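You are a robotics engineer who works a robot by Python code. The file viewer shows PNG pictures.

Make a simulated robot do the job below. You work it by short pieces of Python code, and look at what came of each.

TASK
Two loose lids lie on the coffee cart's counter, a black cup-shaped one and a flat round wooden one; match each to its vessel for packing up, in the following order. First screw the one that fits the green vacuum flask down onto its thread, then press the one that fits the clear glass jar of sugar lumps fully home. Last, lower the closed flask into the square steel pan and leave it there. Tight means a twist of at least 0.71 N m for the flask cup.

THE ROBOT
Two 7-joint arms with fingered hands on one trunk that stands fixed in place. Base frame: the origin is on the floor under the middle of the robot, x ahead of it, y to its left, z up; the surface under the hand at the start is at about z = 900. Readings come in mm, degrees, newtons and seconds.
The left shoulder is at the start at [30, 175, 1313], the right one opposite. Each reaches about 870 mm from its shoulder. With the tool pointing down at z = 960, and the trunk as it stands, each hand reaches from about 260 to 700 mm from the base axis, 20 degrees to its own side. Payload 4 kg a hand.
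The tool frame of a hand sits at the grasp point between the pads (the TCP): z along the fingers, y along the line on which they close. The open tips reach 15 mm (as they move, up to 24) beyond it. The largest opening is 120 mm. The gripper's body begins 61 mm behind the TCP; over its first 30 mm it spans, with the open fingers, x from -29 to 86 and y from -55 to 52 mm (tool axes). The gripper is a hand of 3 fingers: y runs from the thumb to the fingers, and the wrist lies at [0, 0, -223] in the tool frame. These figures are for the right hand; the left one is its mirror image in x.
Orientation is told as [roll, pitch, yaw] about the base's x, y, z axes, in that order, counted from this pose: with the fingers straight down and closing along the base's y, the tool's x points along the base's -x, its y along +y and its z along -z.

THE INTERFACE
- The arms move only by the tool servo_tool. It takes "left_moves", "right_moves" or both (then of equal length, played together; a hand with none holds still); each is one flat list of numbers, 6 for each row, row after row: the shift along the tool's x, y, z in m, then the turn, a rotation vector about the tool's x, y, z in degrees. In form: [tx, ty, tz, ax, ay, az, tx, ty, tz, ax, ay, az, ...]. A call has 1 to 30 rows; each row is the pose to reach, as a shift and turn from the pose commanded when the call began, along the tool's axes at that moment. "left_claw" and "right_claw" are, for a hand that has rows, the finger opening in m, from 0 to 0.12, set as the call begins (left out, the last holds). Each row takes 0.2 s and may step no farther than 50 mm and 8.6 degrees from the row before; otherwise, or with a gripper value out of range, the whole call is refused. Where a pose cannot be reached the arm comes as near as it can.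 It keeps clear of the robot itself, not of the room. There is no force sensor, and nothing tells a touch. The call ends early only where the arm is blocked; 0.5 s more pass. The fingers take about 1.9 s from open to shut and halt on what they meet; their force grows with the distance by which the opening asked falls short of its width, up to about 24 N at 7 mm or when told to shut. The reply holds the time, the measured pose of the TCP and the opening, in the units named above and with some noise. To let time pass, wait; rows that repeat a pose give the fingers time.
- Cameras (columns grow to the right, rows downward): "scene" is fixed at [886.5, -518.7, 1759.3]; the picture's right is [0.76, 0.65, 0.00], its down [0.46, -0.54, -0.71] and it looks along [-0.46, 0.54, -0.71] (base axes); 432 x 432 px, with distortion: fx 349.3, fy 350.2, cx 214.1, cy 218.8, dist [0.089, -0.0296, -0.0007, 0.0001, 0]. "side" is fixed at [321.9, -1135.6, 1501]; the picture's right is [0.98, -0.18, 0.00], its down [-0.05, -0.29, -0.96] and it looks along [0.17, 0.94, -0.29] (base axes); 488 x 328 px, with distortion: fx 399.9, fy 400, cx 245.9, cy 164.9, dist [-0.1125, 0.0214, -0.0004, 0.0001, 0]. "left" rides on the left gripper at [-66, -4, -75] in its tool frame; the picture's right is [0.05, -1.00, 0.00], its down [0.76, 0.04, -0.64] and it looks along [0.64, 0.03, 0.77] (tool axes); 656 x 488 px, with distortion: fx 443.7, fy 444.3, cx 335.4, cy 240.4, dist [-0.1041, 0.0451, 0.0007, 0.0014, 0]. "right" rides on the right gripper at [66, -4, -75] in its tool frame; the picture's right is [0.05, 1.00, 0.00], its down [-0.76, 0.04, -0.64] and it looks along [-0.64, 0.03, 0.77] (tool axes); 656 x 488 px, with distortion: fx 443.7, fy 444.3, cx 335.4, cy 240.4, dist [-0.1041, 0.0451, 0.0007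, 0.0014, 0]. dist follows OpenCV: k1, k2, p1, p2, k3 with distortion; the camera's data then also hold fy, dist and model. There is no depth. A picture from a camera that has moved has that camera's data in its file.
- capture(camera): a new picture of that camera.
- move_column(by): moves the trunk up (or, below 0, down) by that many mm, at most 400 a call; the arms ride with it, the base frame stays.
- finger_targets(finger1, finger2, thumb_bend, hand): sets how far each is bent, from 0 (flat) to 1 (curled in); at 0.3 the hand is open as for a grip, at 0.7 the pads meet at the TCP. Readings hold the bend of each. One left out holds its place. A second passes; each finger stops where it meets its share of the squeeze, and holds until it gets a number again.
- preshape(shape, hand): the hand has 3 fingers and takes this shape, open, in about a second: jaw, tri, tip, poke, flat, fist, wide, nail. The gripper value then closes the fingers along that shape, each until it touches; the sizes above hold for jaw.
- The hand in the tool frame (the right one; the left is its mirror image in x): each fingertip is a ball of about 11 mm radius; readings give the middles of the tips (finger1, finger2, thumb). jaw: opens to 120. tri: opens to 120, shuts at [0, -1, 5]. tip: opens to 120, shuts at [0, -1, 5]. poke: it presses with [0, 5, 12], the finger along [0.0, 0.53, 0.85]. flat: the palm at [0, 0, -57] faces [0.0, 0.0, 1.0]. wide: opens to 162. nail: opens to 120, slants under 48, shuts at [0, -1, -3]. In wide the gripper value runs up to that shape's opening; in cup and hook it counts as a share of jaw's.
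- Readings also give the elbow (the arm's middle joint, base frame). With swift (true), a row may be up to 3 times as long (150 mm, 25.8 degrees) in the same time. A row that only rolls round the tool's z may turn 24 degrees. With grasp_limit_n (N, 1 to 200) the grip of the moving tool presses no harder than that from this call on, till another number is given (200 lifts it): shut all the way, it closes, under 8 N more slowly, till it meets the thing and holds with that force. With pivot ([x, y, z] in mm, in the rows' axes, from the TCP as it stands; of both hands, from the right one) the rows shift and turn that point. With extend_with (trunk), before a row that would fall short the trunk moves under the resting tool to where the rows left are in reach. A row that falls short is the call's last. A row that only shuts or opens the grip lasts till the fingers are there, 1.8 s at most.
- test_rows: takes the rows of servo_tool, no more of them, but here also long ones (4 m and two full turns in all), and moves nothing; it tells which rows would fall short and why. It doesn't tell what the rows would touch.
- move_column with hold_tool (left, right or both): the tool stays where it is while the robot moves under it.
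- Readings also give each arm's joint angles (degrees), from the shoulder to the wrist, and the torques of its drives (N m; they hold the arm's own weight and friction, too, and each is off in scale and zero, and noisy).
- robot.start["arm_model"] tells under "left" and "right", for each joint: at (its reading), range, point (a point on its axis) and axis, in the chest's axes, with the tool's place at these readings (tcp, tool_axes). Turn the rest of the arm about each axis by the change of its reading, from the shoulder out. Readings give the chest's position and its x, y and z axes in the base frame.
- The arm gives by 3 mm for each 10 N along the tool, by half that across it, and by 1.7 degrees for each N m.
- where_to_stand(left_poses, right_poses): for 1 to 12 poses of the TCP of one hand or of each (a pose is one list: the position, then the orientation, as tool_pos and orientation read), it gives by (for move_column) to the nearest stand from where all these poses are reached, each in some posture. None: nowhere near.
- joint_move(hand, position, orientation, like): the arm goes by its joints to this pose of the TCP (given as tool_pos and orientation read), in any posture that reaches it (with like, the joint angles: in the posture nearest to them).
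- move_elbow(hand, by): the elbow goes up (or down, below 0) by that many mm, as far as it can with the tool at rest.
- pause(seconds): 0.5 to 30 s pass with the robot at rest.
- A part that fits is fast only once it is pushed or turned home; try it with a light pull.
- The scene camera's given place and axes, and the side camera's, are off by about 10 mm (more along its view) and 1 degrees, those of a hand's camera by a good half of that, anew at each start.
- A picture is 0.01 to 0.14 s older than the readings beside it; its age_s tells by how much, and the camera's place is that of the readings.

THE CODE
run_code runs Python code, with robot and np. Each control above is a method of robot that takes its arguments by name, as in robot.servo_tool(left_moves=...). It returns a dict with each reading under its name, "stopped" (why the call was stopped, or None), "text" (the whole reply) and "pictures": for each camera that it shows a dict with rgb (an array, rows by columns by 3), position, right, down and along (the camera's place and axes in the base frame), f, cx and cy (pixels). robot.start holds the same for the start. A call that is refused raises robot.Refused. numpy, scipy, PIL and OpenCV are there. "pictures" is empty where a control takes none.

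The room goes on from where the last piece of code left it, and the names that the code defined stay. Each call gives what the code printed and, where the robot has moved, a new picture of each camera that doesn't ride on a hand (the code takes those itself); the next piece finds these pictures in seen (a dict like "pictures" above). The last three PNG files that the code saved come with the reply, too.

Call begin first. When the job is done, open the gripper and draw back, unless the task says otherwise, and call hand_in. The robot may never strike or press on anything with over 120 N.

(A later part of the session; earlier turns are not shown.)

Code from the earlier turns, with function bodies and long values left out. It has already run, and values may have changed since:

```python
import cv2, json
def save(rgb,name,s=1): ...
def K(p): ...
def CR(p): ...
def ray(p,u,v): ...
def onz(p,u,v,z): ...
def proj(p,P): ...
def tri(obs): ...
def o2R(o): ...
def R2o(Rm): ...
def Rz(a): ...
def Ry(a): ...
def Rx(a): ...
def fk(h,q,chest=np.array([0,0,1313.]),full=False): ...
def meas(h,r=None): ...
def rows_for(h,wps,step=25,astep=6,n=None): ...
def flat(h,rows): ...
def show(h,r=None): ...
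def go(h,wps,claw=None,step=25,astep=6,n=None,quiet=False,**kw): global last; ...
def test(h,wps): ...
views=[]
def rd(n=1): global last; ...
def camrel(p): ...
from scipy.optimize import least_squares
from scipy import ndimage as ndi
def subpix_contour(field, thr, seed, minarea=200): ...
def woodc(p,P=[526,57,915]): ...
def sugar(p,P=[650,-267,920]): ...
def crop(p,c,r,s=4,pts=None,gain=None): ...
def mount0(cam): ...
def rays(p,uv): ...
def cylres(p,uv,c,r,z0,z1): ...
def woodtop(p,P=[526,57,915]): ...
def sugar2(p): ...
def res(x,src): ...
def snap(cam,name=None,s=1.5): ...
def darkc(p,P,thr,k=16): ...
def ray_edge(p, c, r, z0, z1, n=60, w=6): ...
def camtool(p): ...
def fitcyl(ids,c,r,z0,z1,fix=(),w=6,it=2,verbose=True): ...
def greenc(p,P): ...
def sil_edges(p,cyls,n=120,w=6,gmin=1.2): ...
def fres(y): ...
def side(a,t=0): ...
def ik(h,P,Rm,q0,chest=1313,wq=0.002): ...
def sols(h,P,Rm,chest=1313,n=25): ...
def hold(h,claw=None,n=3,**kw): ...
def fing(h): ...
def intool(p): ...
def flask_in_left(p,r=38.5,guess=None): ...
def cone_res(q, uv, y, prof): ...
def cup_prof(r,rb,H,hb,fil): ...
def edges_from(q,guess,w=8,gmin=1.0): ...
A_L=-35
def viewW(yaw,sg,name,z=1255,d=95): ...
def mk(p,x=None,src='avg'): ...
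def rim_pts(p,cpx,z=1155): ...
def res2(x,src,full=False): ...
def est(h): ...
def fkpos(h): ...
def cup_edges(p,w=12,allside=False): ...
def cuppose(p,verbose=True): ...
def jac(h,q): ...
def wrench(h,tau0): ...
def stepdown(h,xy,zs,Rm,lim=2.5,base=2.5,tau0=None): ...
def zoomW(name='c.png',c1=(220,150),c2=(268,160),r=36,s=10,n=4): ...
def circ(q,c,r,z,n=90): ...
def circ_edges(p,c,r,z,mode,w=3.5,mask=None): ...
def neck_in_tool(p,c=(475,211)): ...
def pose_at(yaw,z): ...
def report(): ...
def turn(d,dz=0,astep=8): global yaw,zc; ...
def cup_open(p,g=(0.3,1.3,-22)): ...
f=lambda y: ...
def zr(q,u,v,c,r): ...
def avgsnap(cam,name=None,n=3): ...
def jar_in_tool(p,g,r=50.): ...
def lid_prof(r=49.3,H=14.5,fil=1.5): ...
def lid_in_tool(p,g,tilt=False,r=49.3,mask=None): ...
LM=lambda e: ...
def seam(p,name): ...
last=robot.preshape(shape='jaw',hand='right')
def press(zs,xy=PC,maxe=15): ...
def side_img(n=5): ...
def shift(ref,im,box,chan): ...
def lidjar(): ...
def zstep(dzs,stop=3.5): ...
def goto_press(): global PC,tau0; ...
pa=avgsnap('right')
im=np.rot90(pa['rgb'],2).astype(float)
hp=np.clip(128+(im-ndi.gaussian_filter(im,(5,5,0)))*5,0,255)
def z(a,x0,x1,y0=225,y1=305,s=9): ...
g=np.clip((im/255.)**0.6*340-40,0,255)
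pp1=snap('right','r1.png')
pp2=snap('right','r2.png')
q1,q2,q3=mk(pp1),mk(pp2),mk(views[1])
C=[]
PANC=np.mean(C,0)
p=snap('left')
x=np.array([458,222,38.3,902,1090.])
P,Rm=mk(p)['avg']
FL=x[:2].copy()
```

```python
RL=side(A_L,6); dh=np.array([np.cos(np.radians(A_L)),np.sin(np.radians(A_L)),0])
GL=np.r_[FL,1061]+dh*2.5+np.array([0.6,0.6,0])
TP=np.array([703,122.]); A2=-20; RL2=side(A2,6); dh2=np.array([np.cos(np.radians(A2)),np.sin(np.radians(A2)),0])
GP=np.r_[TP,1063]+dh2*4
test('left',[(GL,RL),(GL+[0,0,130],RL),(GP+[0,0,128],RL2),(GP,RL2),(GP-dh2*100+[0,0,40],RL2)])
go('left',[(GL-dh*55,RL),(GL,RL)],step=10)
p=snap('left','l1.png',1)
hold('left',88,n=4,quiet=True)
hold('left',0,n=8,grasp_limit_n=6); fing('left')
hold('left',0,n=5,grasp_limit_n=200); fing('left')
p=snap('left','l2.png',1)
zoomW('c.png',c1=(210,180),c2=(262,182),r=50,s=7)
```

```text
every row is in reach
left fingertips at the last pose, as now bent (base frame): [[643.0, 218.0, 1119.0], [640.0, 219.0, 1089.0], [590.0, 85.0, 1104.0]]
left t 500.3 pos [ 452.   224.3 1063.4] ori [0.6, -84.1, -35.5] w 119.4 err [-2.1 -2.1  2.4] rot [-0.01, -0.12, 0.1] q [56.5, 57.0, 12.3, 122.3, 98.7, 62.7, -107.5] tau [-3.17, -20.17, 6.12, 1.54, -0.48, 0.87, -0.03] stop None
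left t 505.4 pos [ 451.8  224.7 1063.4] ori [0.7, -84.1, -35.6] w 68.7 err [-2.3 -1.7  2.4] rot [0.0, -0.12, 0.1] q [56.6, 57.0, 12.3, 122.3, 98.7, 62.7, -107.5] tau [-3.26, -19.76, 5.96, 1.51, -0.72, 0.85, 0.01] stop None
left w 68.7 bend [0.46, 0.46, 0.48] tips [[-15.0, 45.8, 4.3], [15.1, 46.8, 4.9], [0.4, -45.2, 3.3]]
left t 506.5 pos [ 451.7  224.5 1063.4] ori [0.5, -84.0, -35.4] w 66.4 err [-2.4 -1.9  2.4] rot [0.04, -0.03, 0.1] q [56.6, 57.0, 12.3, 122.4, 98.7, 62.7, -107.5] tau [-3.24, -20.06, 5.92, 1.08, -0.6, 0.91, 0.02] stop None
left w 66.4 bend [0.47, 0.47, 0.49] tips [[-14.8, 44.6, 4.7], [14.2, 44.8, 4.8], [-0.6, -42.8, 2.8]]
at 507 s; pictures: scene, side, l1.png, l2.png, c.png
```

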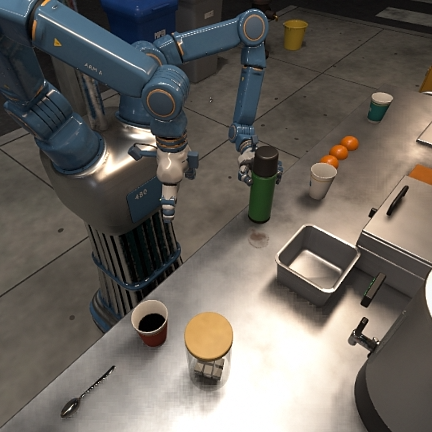

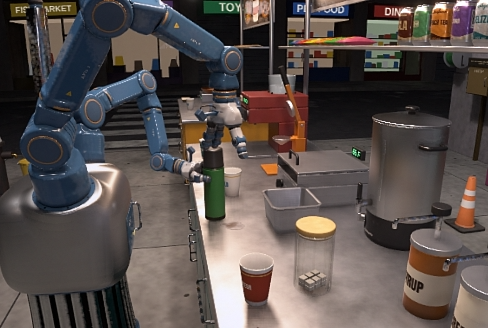

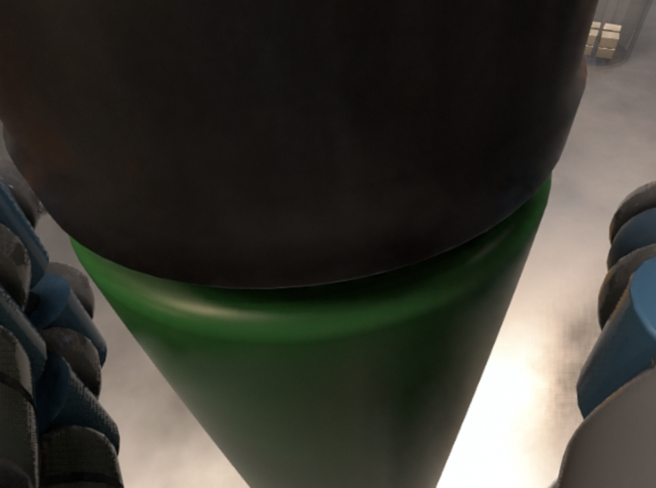

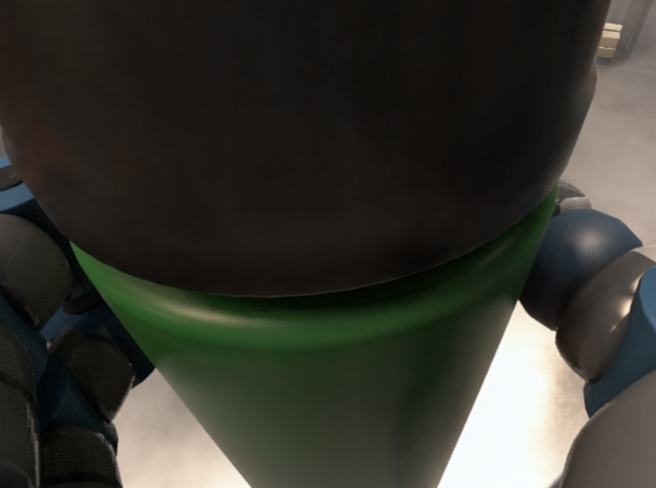

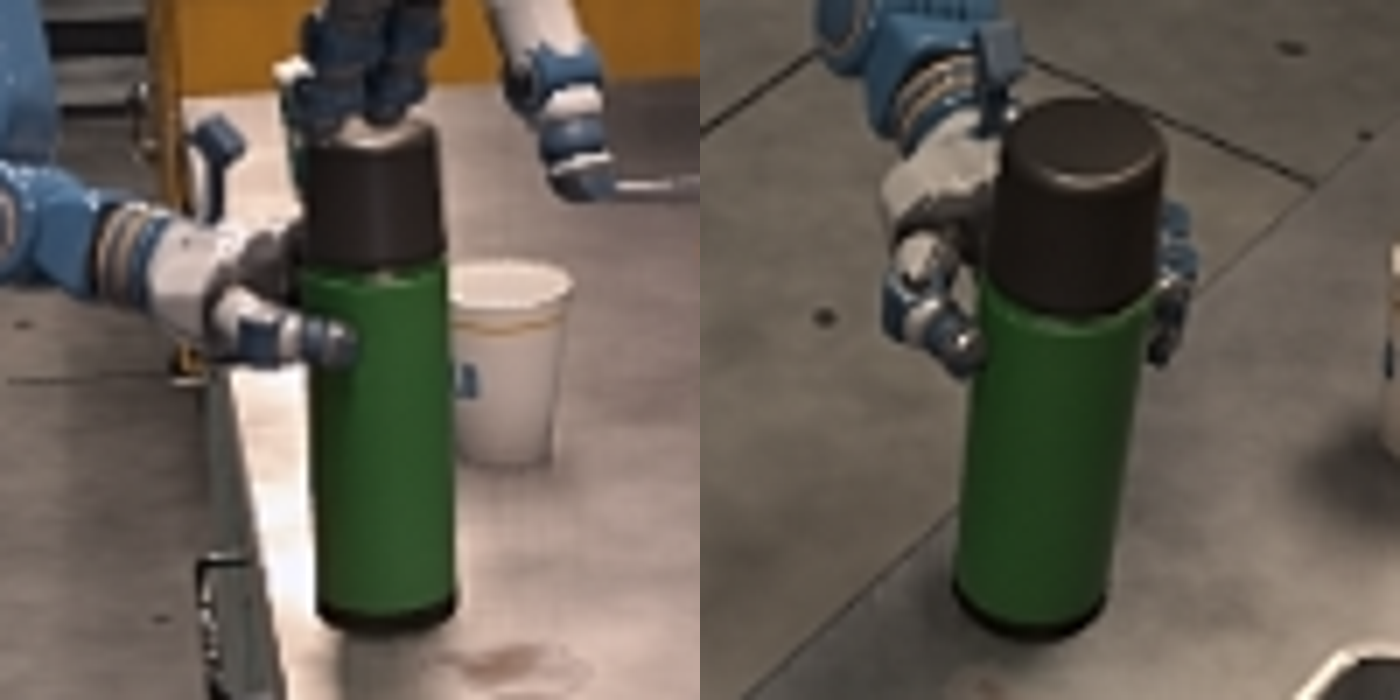

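```python
go('left',(GL+[0,0,20],RL),step=5); fing('left')
go('left',(GL+[0,0,135],RL),step=14); fing('left')
go('left',(GP+[0,0,133],RL2),step=15,astep=3); fing('left')
p=snap('left','l2.png',1)
zoomW('c.png',c1=(285,170),c2=(315,230),r=70,s=5)
```

```text
left t 507.8 pos [ 452.9  224.5 1082.9] ori [0.8, -84.1, -35.7] w 66.4 err [-1.2 -1.9  1.9] rot [0.01, -0.13, 0.1] q [56.2, 53.6, 13.1, 124.7, 99.8, 62.2, -106.6] tau [-4.15, -20.45, 8.37, 0.9, -0.96, 1.55, -0.01] stop None
left w 66.4 bend [0.47, 0.47, 0.49] tips [[-14.8, 44.6, 4.7], [15.7, 45.1, 5.2], [-0.6, -42.8, 2.8]]
left t 510.2 pos [ 454.2  225.8 1196.5] ori [0.2, -84.0, -35.2] w 66.4 err [ 0.1 -0.6  0.5] rot [0.02, -0.01, -0.0] q [54.7, 32.5, 17.4, 135.0, 102.9, 60.3, -95.5] tau [-3.26, -19.22, 7.12, -2.01, -0.53, 1.68, 0.06] stop None
left w 66.4 bend [0.47, 0.47, 0.49] tips [[-14.8, 44.6, 4.7], [15.2, 45.3, 4.5], [-0.6, -42.8, 2.8]]
left t 514.7 pos [ 705.7  117.6 1196.9] ori [-1.1, -84.0, -19.1] w 65.9 err [-1.1 -3.   0.9] rot [-0.11, 0.04, -0.19] q [22.2, 55.4, 22.3, 97.6, 150.3, 43.7, -111.6] tau [-6.58, -28.39, 11.1, -5.91, -0.88, 1.54, -0.03] stop None
left w 65.9 bend [0.47, 0.47, 0.49] tips [[-14.8, 44.6, 4.7], [15.2, 45.3, 4.5], [-0.6, -42.8, 2.8]]
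at 515 s; pictures: scene, side, l2.png, c.png
```

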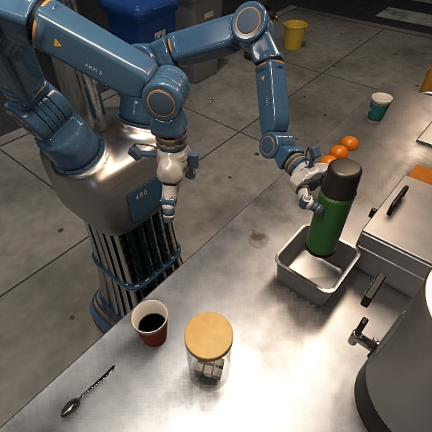

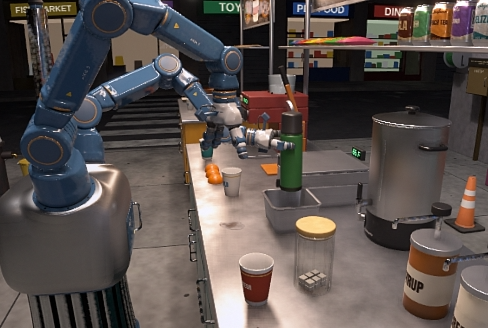

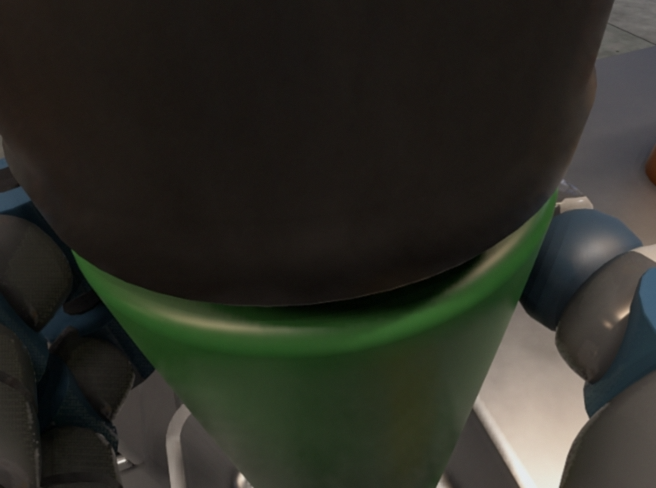

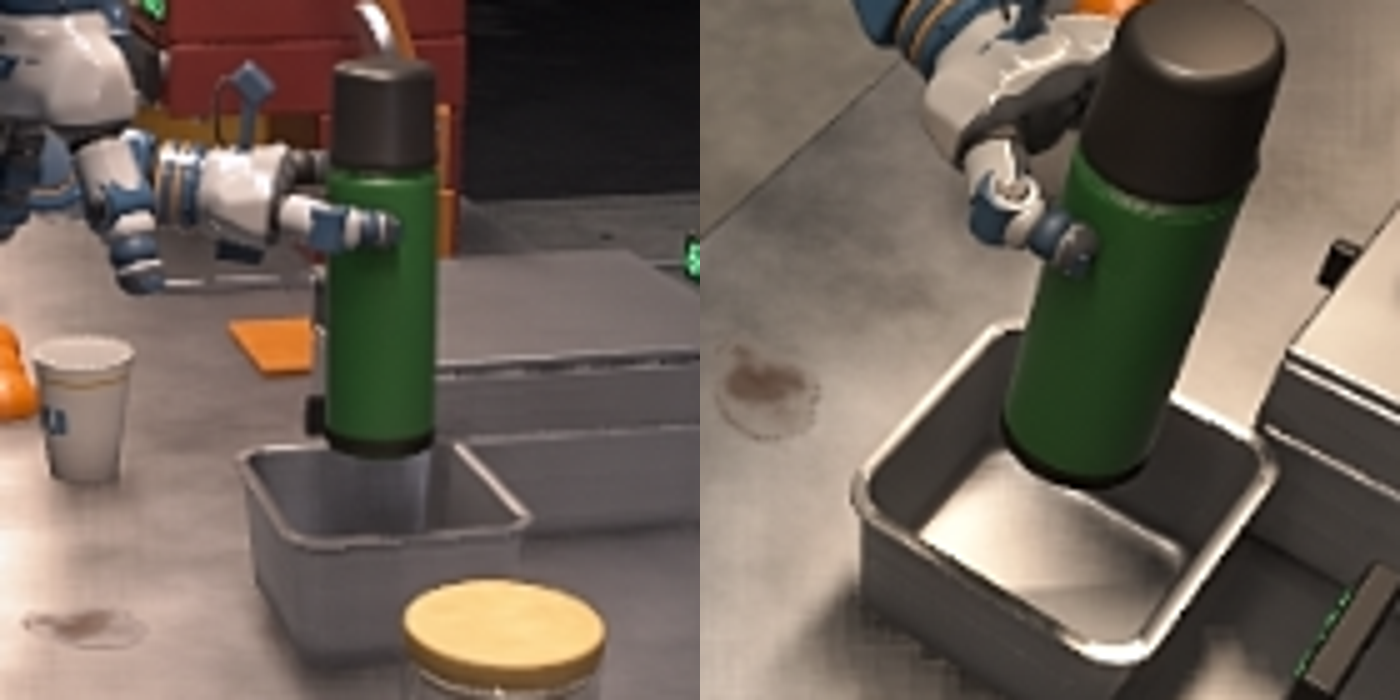

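```python
GP=GP+[1,2,0]
test('left',[(GP+[0,0,60],RL2),(GP+[0,0,-4],RL2)])
go('left',(GP+[0,0,25],RL2),step=10)
zoomW('c0.png',c1=(285,190),c2=(315,245),r=60,s=6)
base=np.mean([r['left_joint torques'] for r in rd(2)],0)
for dz in [14,9,6,4,2,0,-2,-4]:
    go('left',(GP+[0,0,dz],RL2),step=3,quiet=True); T=np.array(last['left_joint torques']); d=T-base
    print(dz,last['left_tool_pos'],np.round(d,2).tolist())
    if np.hypot(d[4],d[5])>0.6: break
zoomW('c.png',c1=(285,190),c2=(315,245),r=60,s=6)
```

```text
every row is in reach
left fingertips at the last pose, as now bent (base frame): [[729.0, 161.0, 1075.0], [726.0, 162.0, 1045.0], [695.0, 80.0, 1060.0]]
left t 517.4 pos [ 705.3  121.  1090.4] ori [-1.2, -84.0, -19.1] w 65.9 err [-2.5 -1.6  2.4] rot [-0.12, 0.04, -0.29] q [24.6, 69.8, 19.7, 89.2, 142.5, 49.1, -111.1] tau [-6.72, -28.8, 10.81, -4.43, -0.82, 1.48, -0.05] stop None
14 [706.2, 121.2, 1078.4] [-0.02, 0.38, -0.1, 0.29, -0.03, 0.0, -0.01]
9 [706.6, 122.4, 1073.8] [-0.44, 0.11, -0.13, 0.46, 0.14, 0.08, -0.02]
6 [707.8, 122.5, 1070.2] [-0.56, 1.02, -0.27, -0.17, 0.18, 0.0, -0.04]
4 [707.2, 121.6, 1068.0] [0.12, 0.51, -0.29, -0.18, -0.07, 0.07, 0.04]
2 [707.2, 119.9, 1068.9] [0.31, 3.57, -2.67, 1.14, 0.21, -0.46, 0.04]
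0 [707.5, 120.3, 1067.0] [1.7, 6.3, -4.52, 2.72, 0.62, -1.15, 0.0]
at 523 s; pictures: scene, side, c0.png, c.png
```

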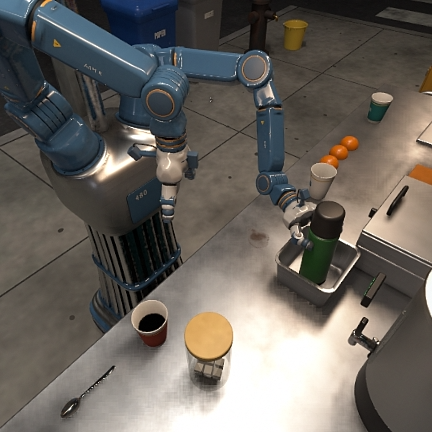

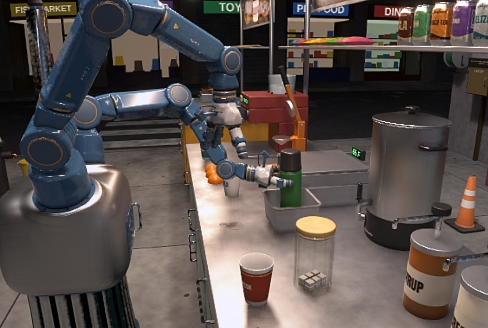

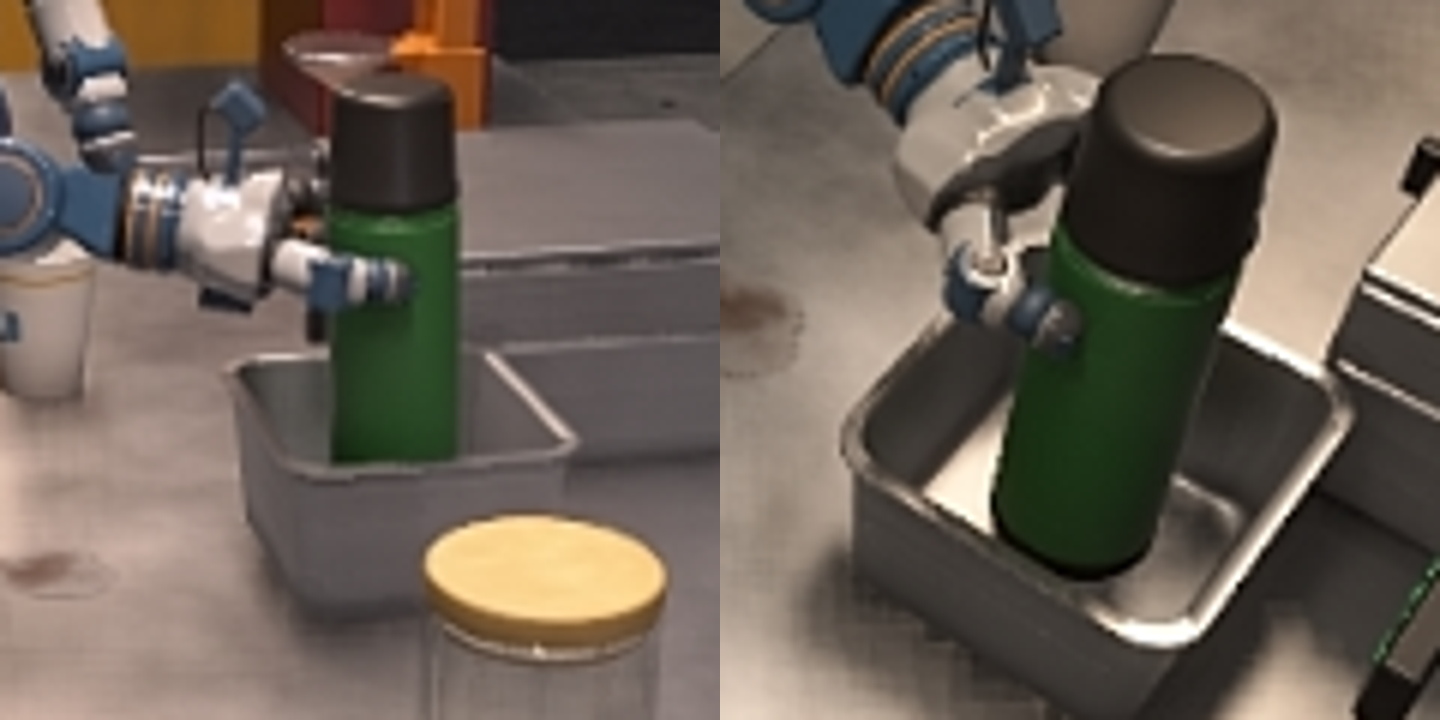

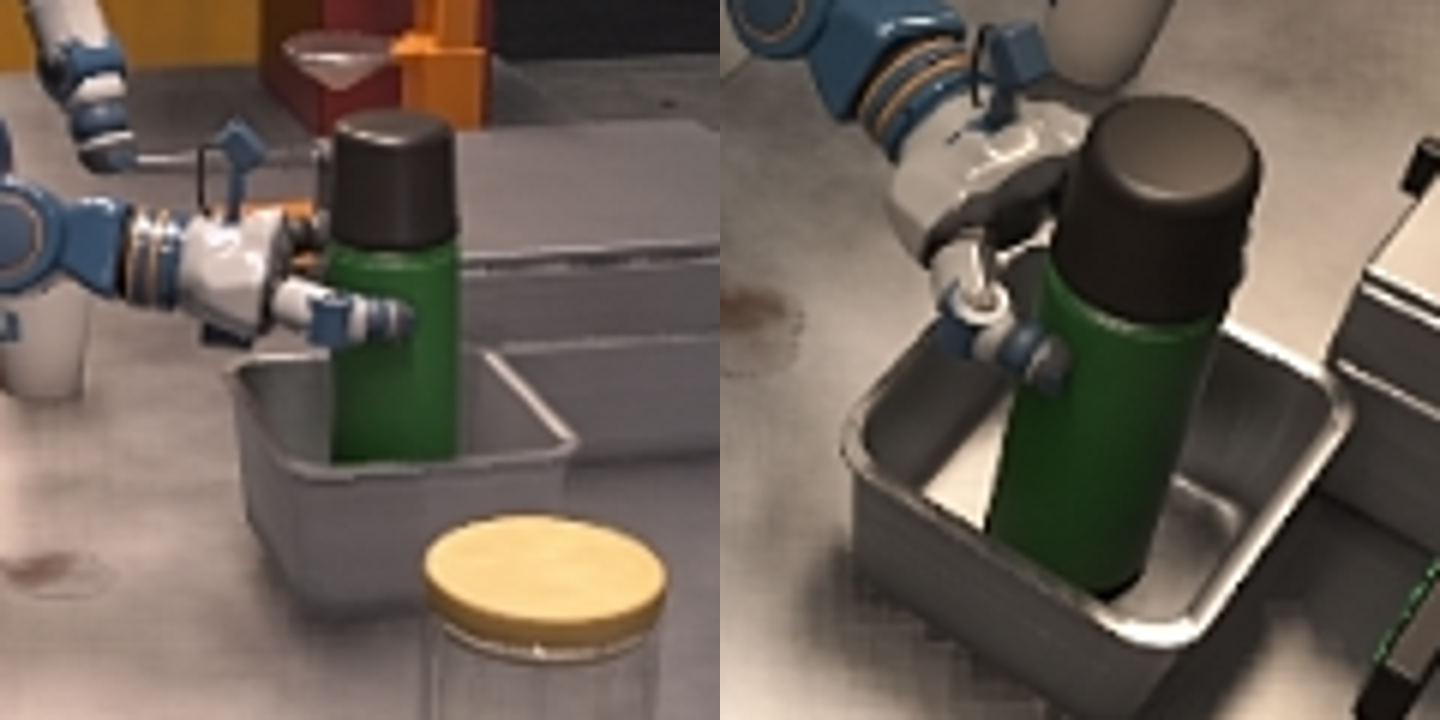

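```python
go('left',(GP+[0,0,1.5],RL2),step=3,quiet=True)
hold('left',0,n=3,grasp_limit_n=6,quiet=True)
hold('left',85,n=5,quiet=True)
hold('left',120,n=5,grasp_limit_n=200); fing('left')
go('left',[(GP-dh2*30+[0,0,12],RL2),(GP-dh2*110+[0,0,45],RL2)],step=10)
p=snap('left','l.png')
go('left',[(np.array([480,230,1160.]),side(-20,10))],step=18)
rd(4)
zoomW('c.png',c1=(295,215),c2=(275,275),r=90,s=4)
```

```text
left t 528.4 pos [ 706.   121.6 1067. ] ori [-1.0, -84.0, -19.4] w 119.2 err [-1.8 -1.   2.5] rot [-0.1, 0.04, -0.39] q [24.7, 73.2, 18.7, 86.3, 140.9, 50.0, -110.3] tau [-5.97, -25.04, 8.6, -3.35, -0.59, 0.91, 0.02] stop None
left w 119.2 bend [0.29, 0.3, 0.31] tips [[-14.9, 70.9, 5.3], [15.0, 70.8, 4.9], [0.5, -72.0, 2.7]]
left t 531.5 pos [ 601.6  159.3 1108.8] ori [-0.5, -84.0, -19.6] w 119.2 err [-2.8 -1.   0.8] rot [-0.05, 0.02, -0.1] q [33.1, 58.5, 17.7, 114.1, 140.4, 61.3, -115.5] tau [-5.0, -21.06, 8.18, -2.25, -0.91, 0.85, 0.05] stop None
left t 533.9 pos [ 479.7  229.1 1159.8] ori [0.0, -80.3, -19.8] w 119.2 err [-0.3 -0.9 -0.2] rot [-0.1, -0.28, 0.2] q [46.1, 37.8, 14.2, 138.5, 130.2, 64.4, -111.8] tau [-3.23, -17.58, 5.84, -0.87, -0.78, 0.95, -0.01] stop None
at 536 s; pictures: scene, side, l.png, c.png
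```

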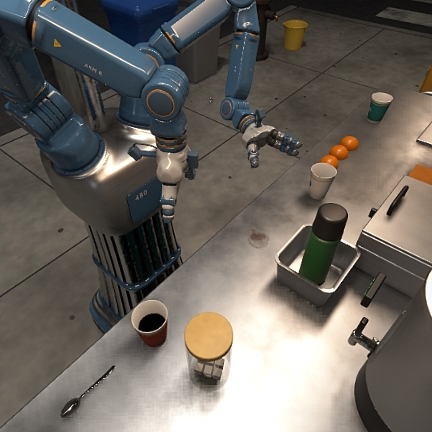

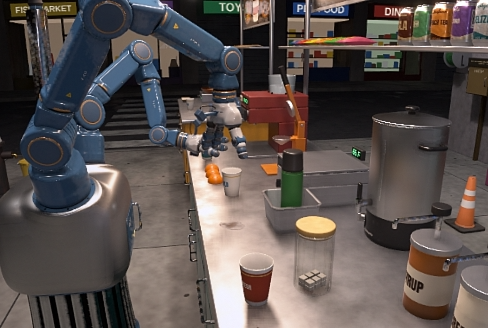

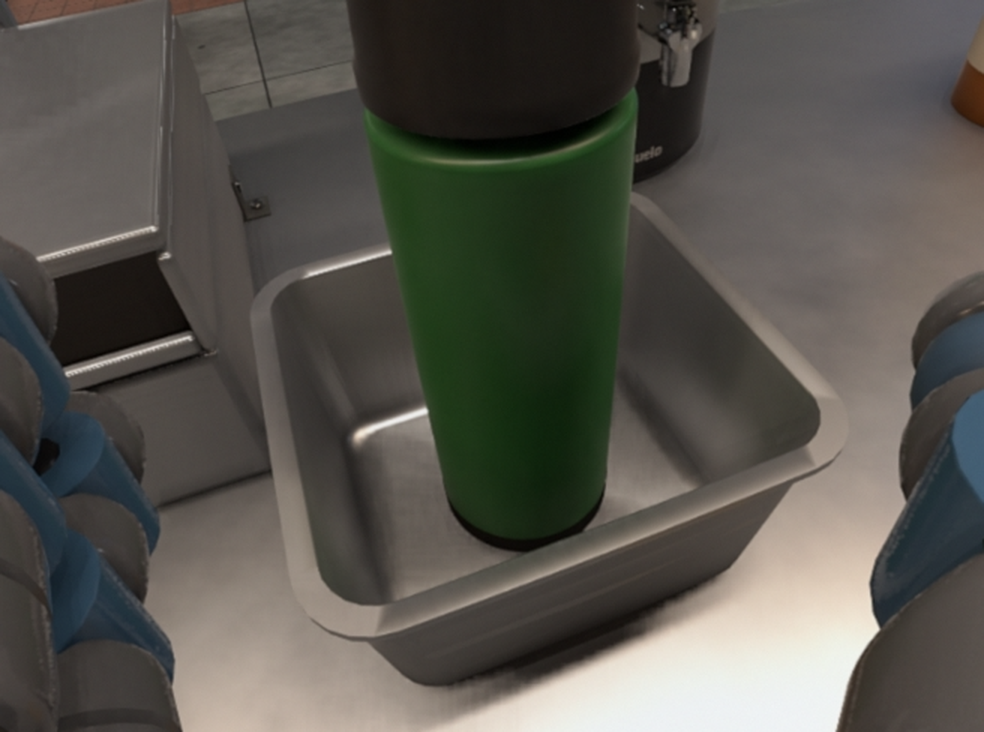

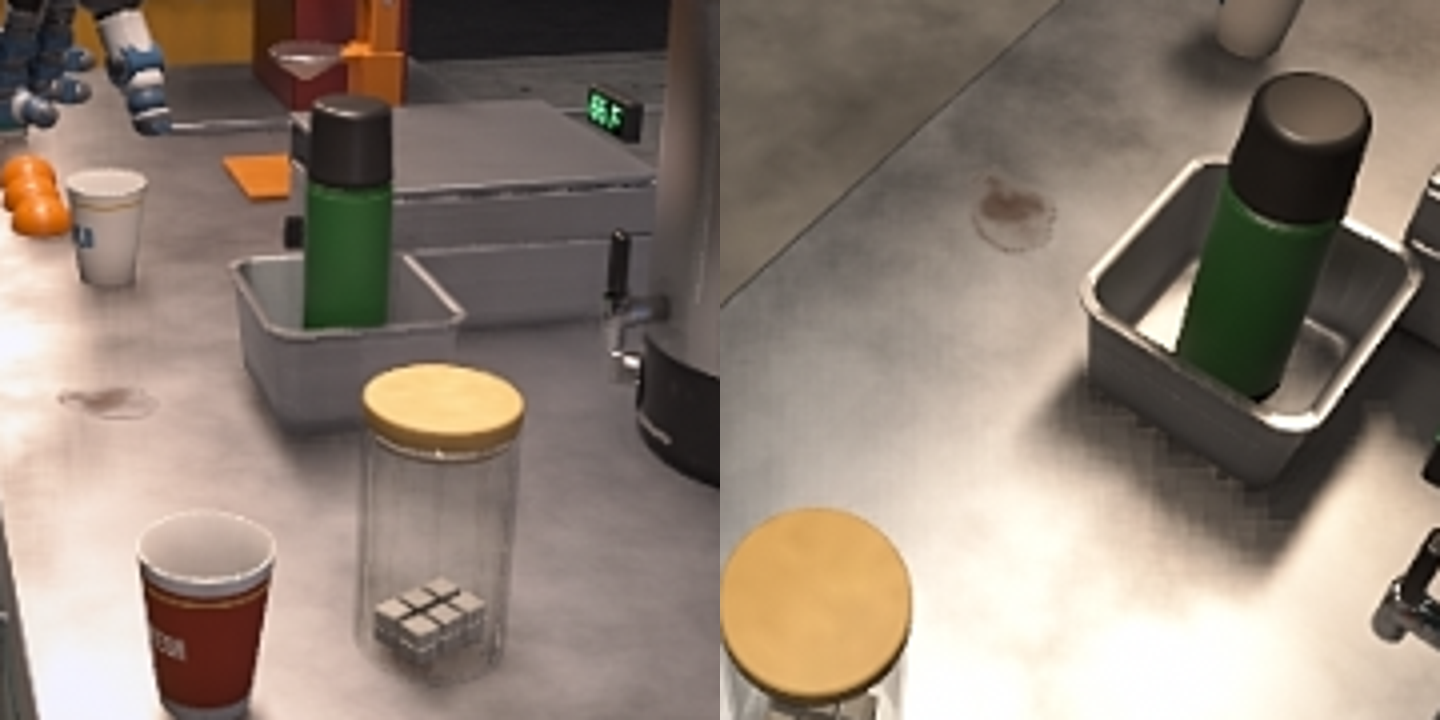

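```python
now=robot.capture(camera='scene')['pictures']['scene']['rgb']; st=robot.start['pictures']['scene']['rgb']
save(np.hstack([st,now,(0.5*st+0.5*now).astype(np.uint8)]),'c.png',1.4)
```

```text
at 536 s; pictures: c.png
```

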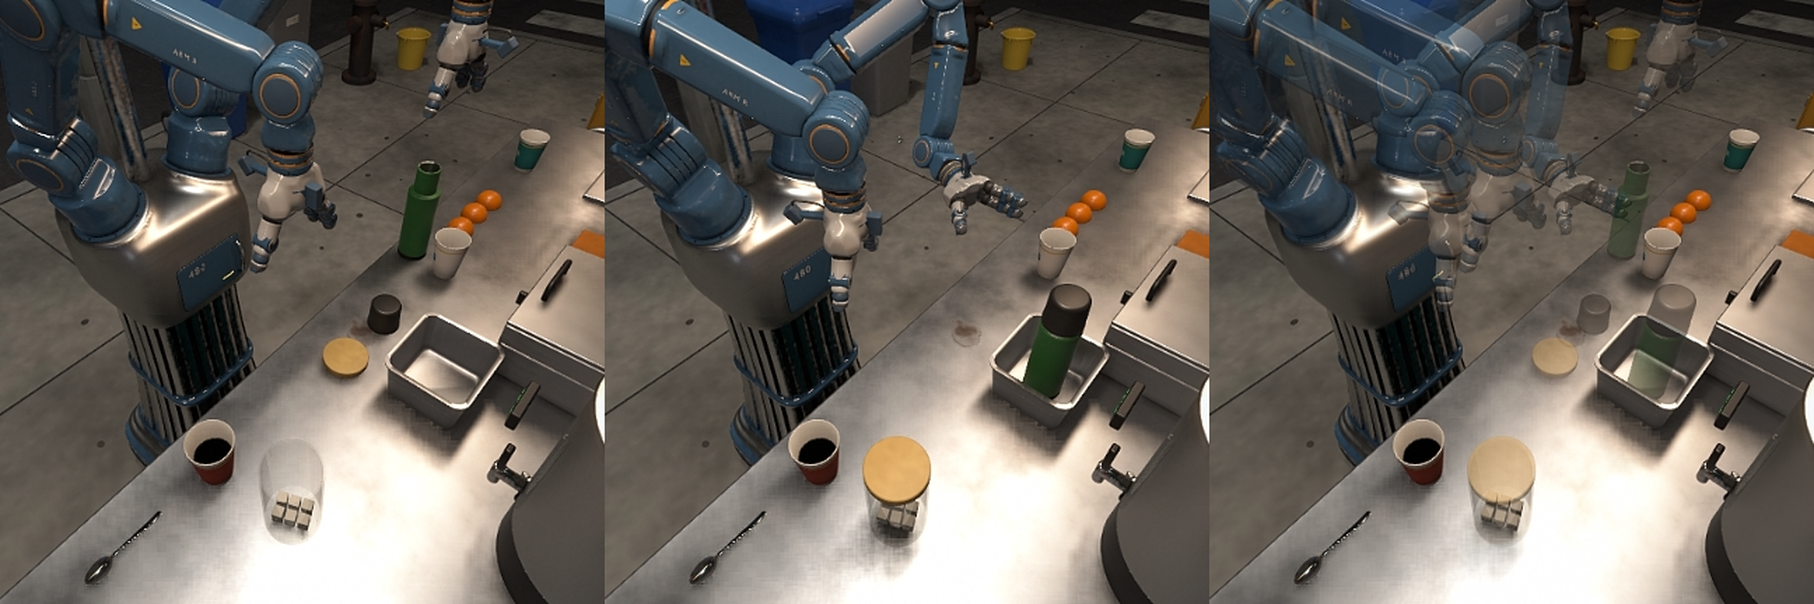

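Request:
hand_in()

```text
Handed in.
```

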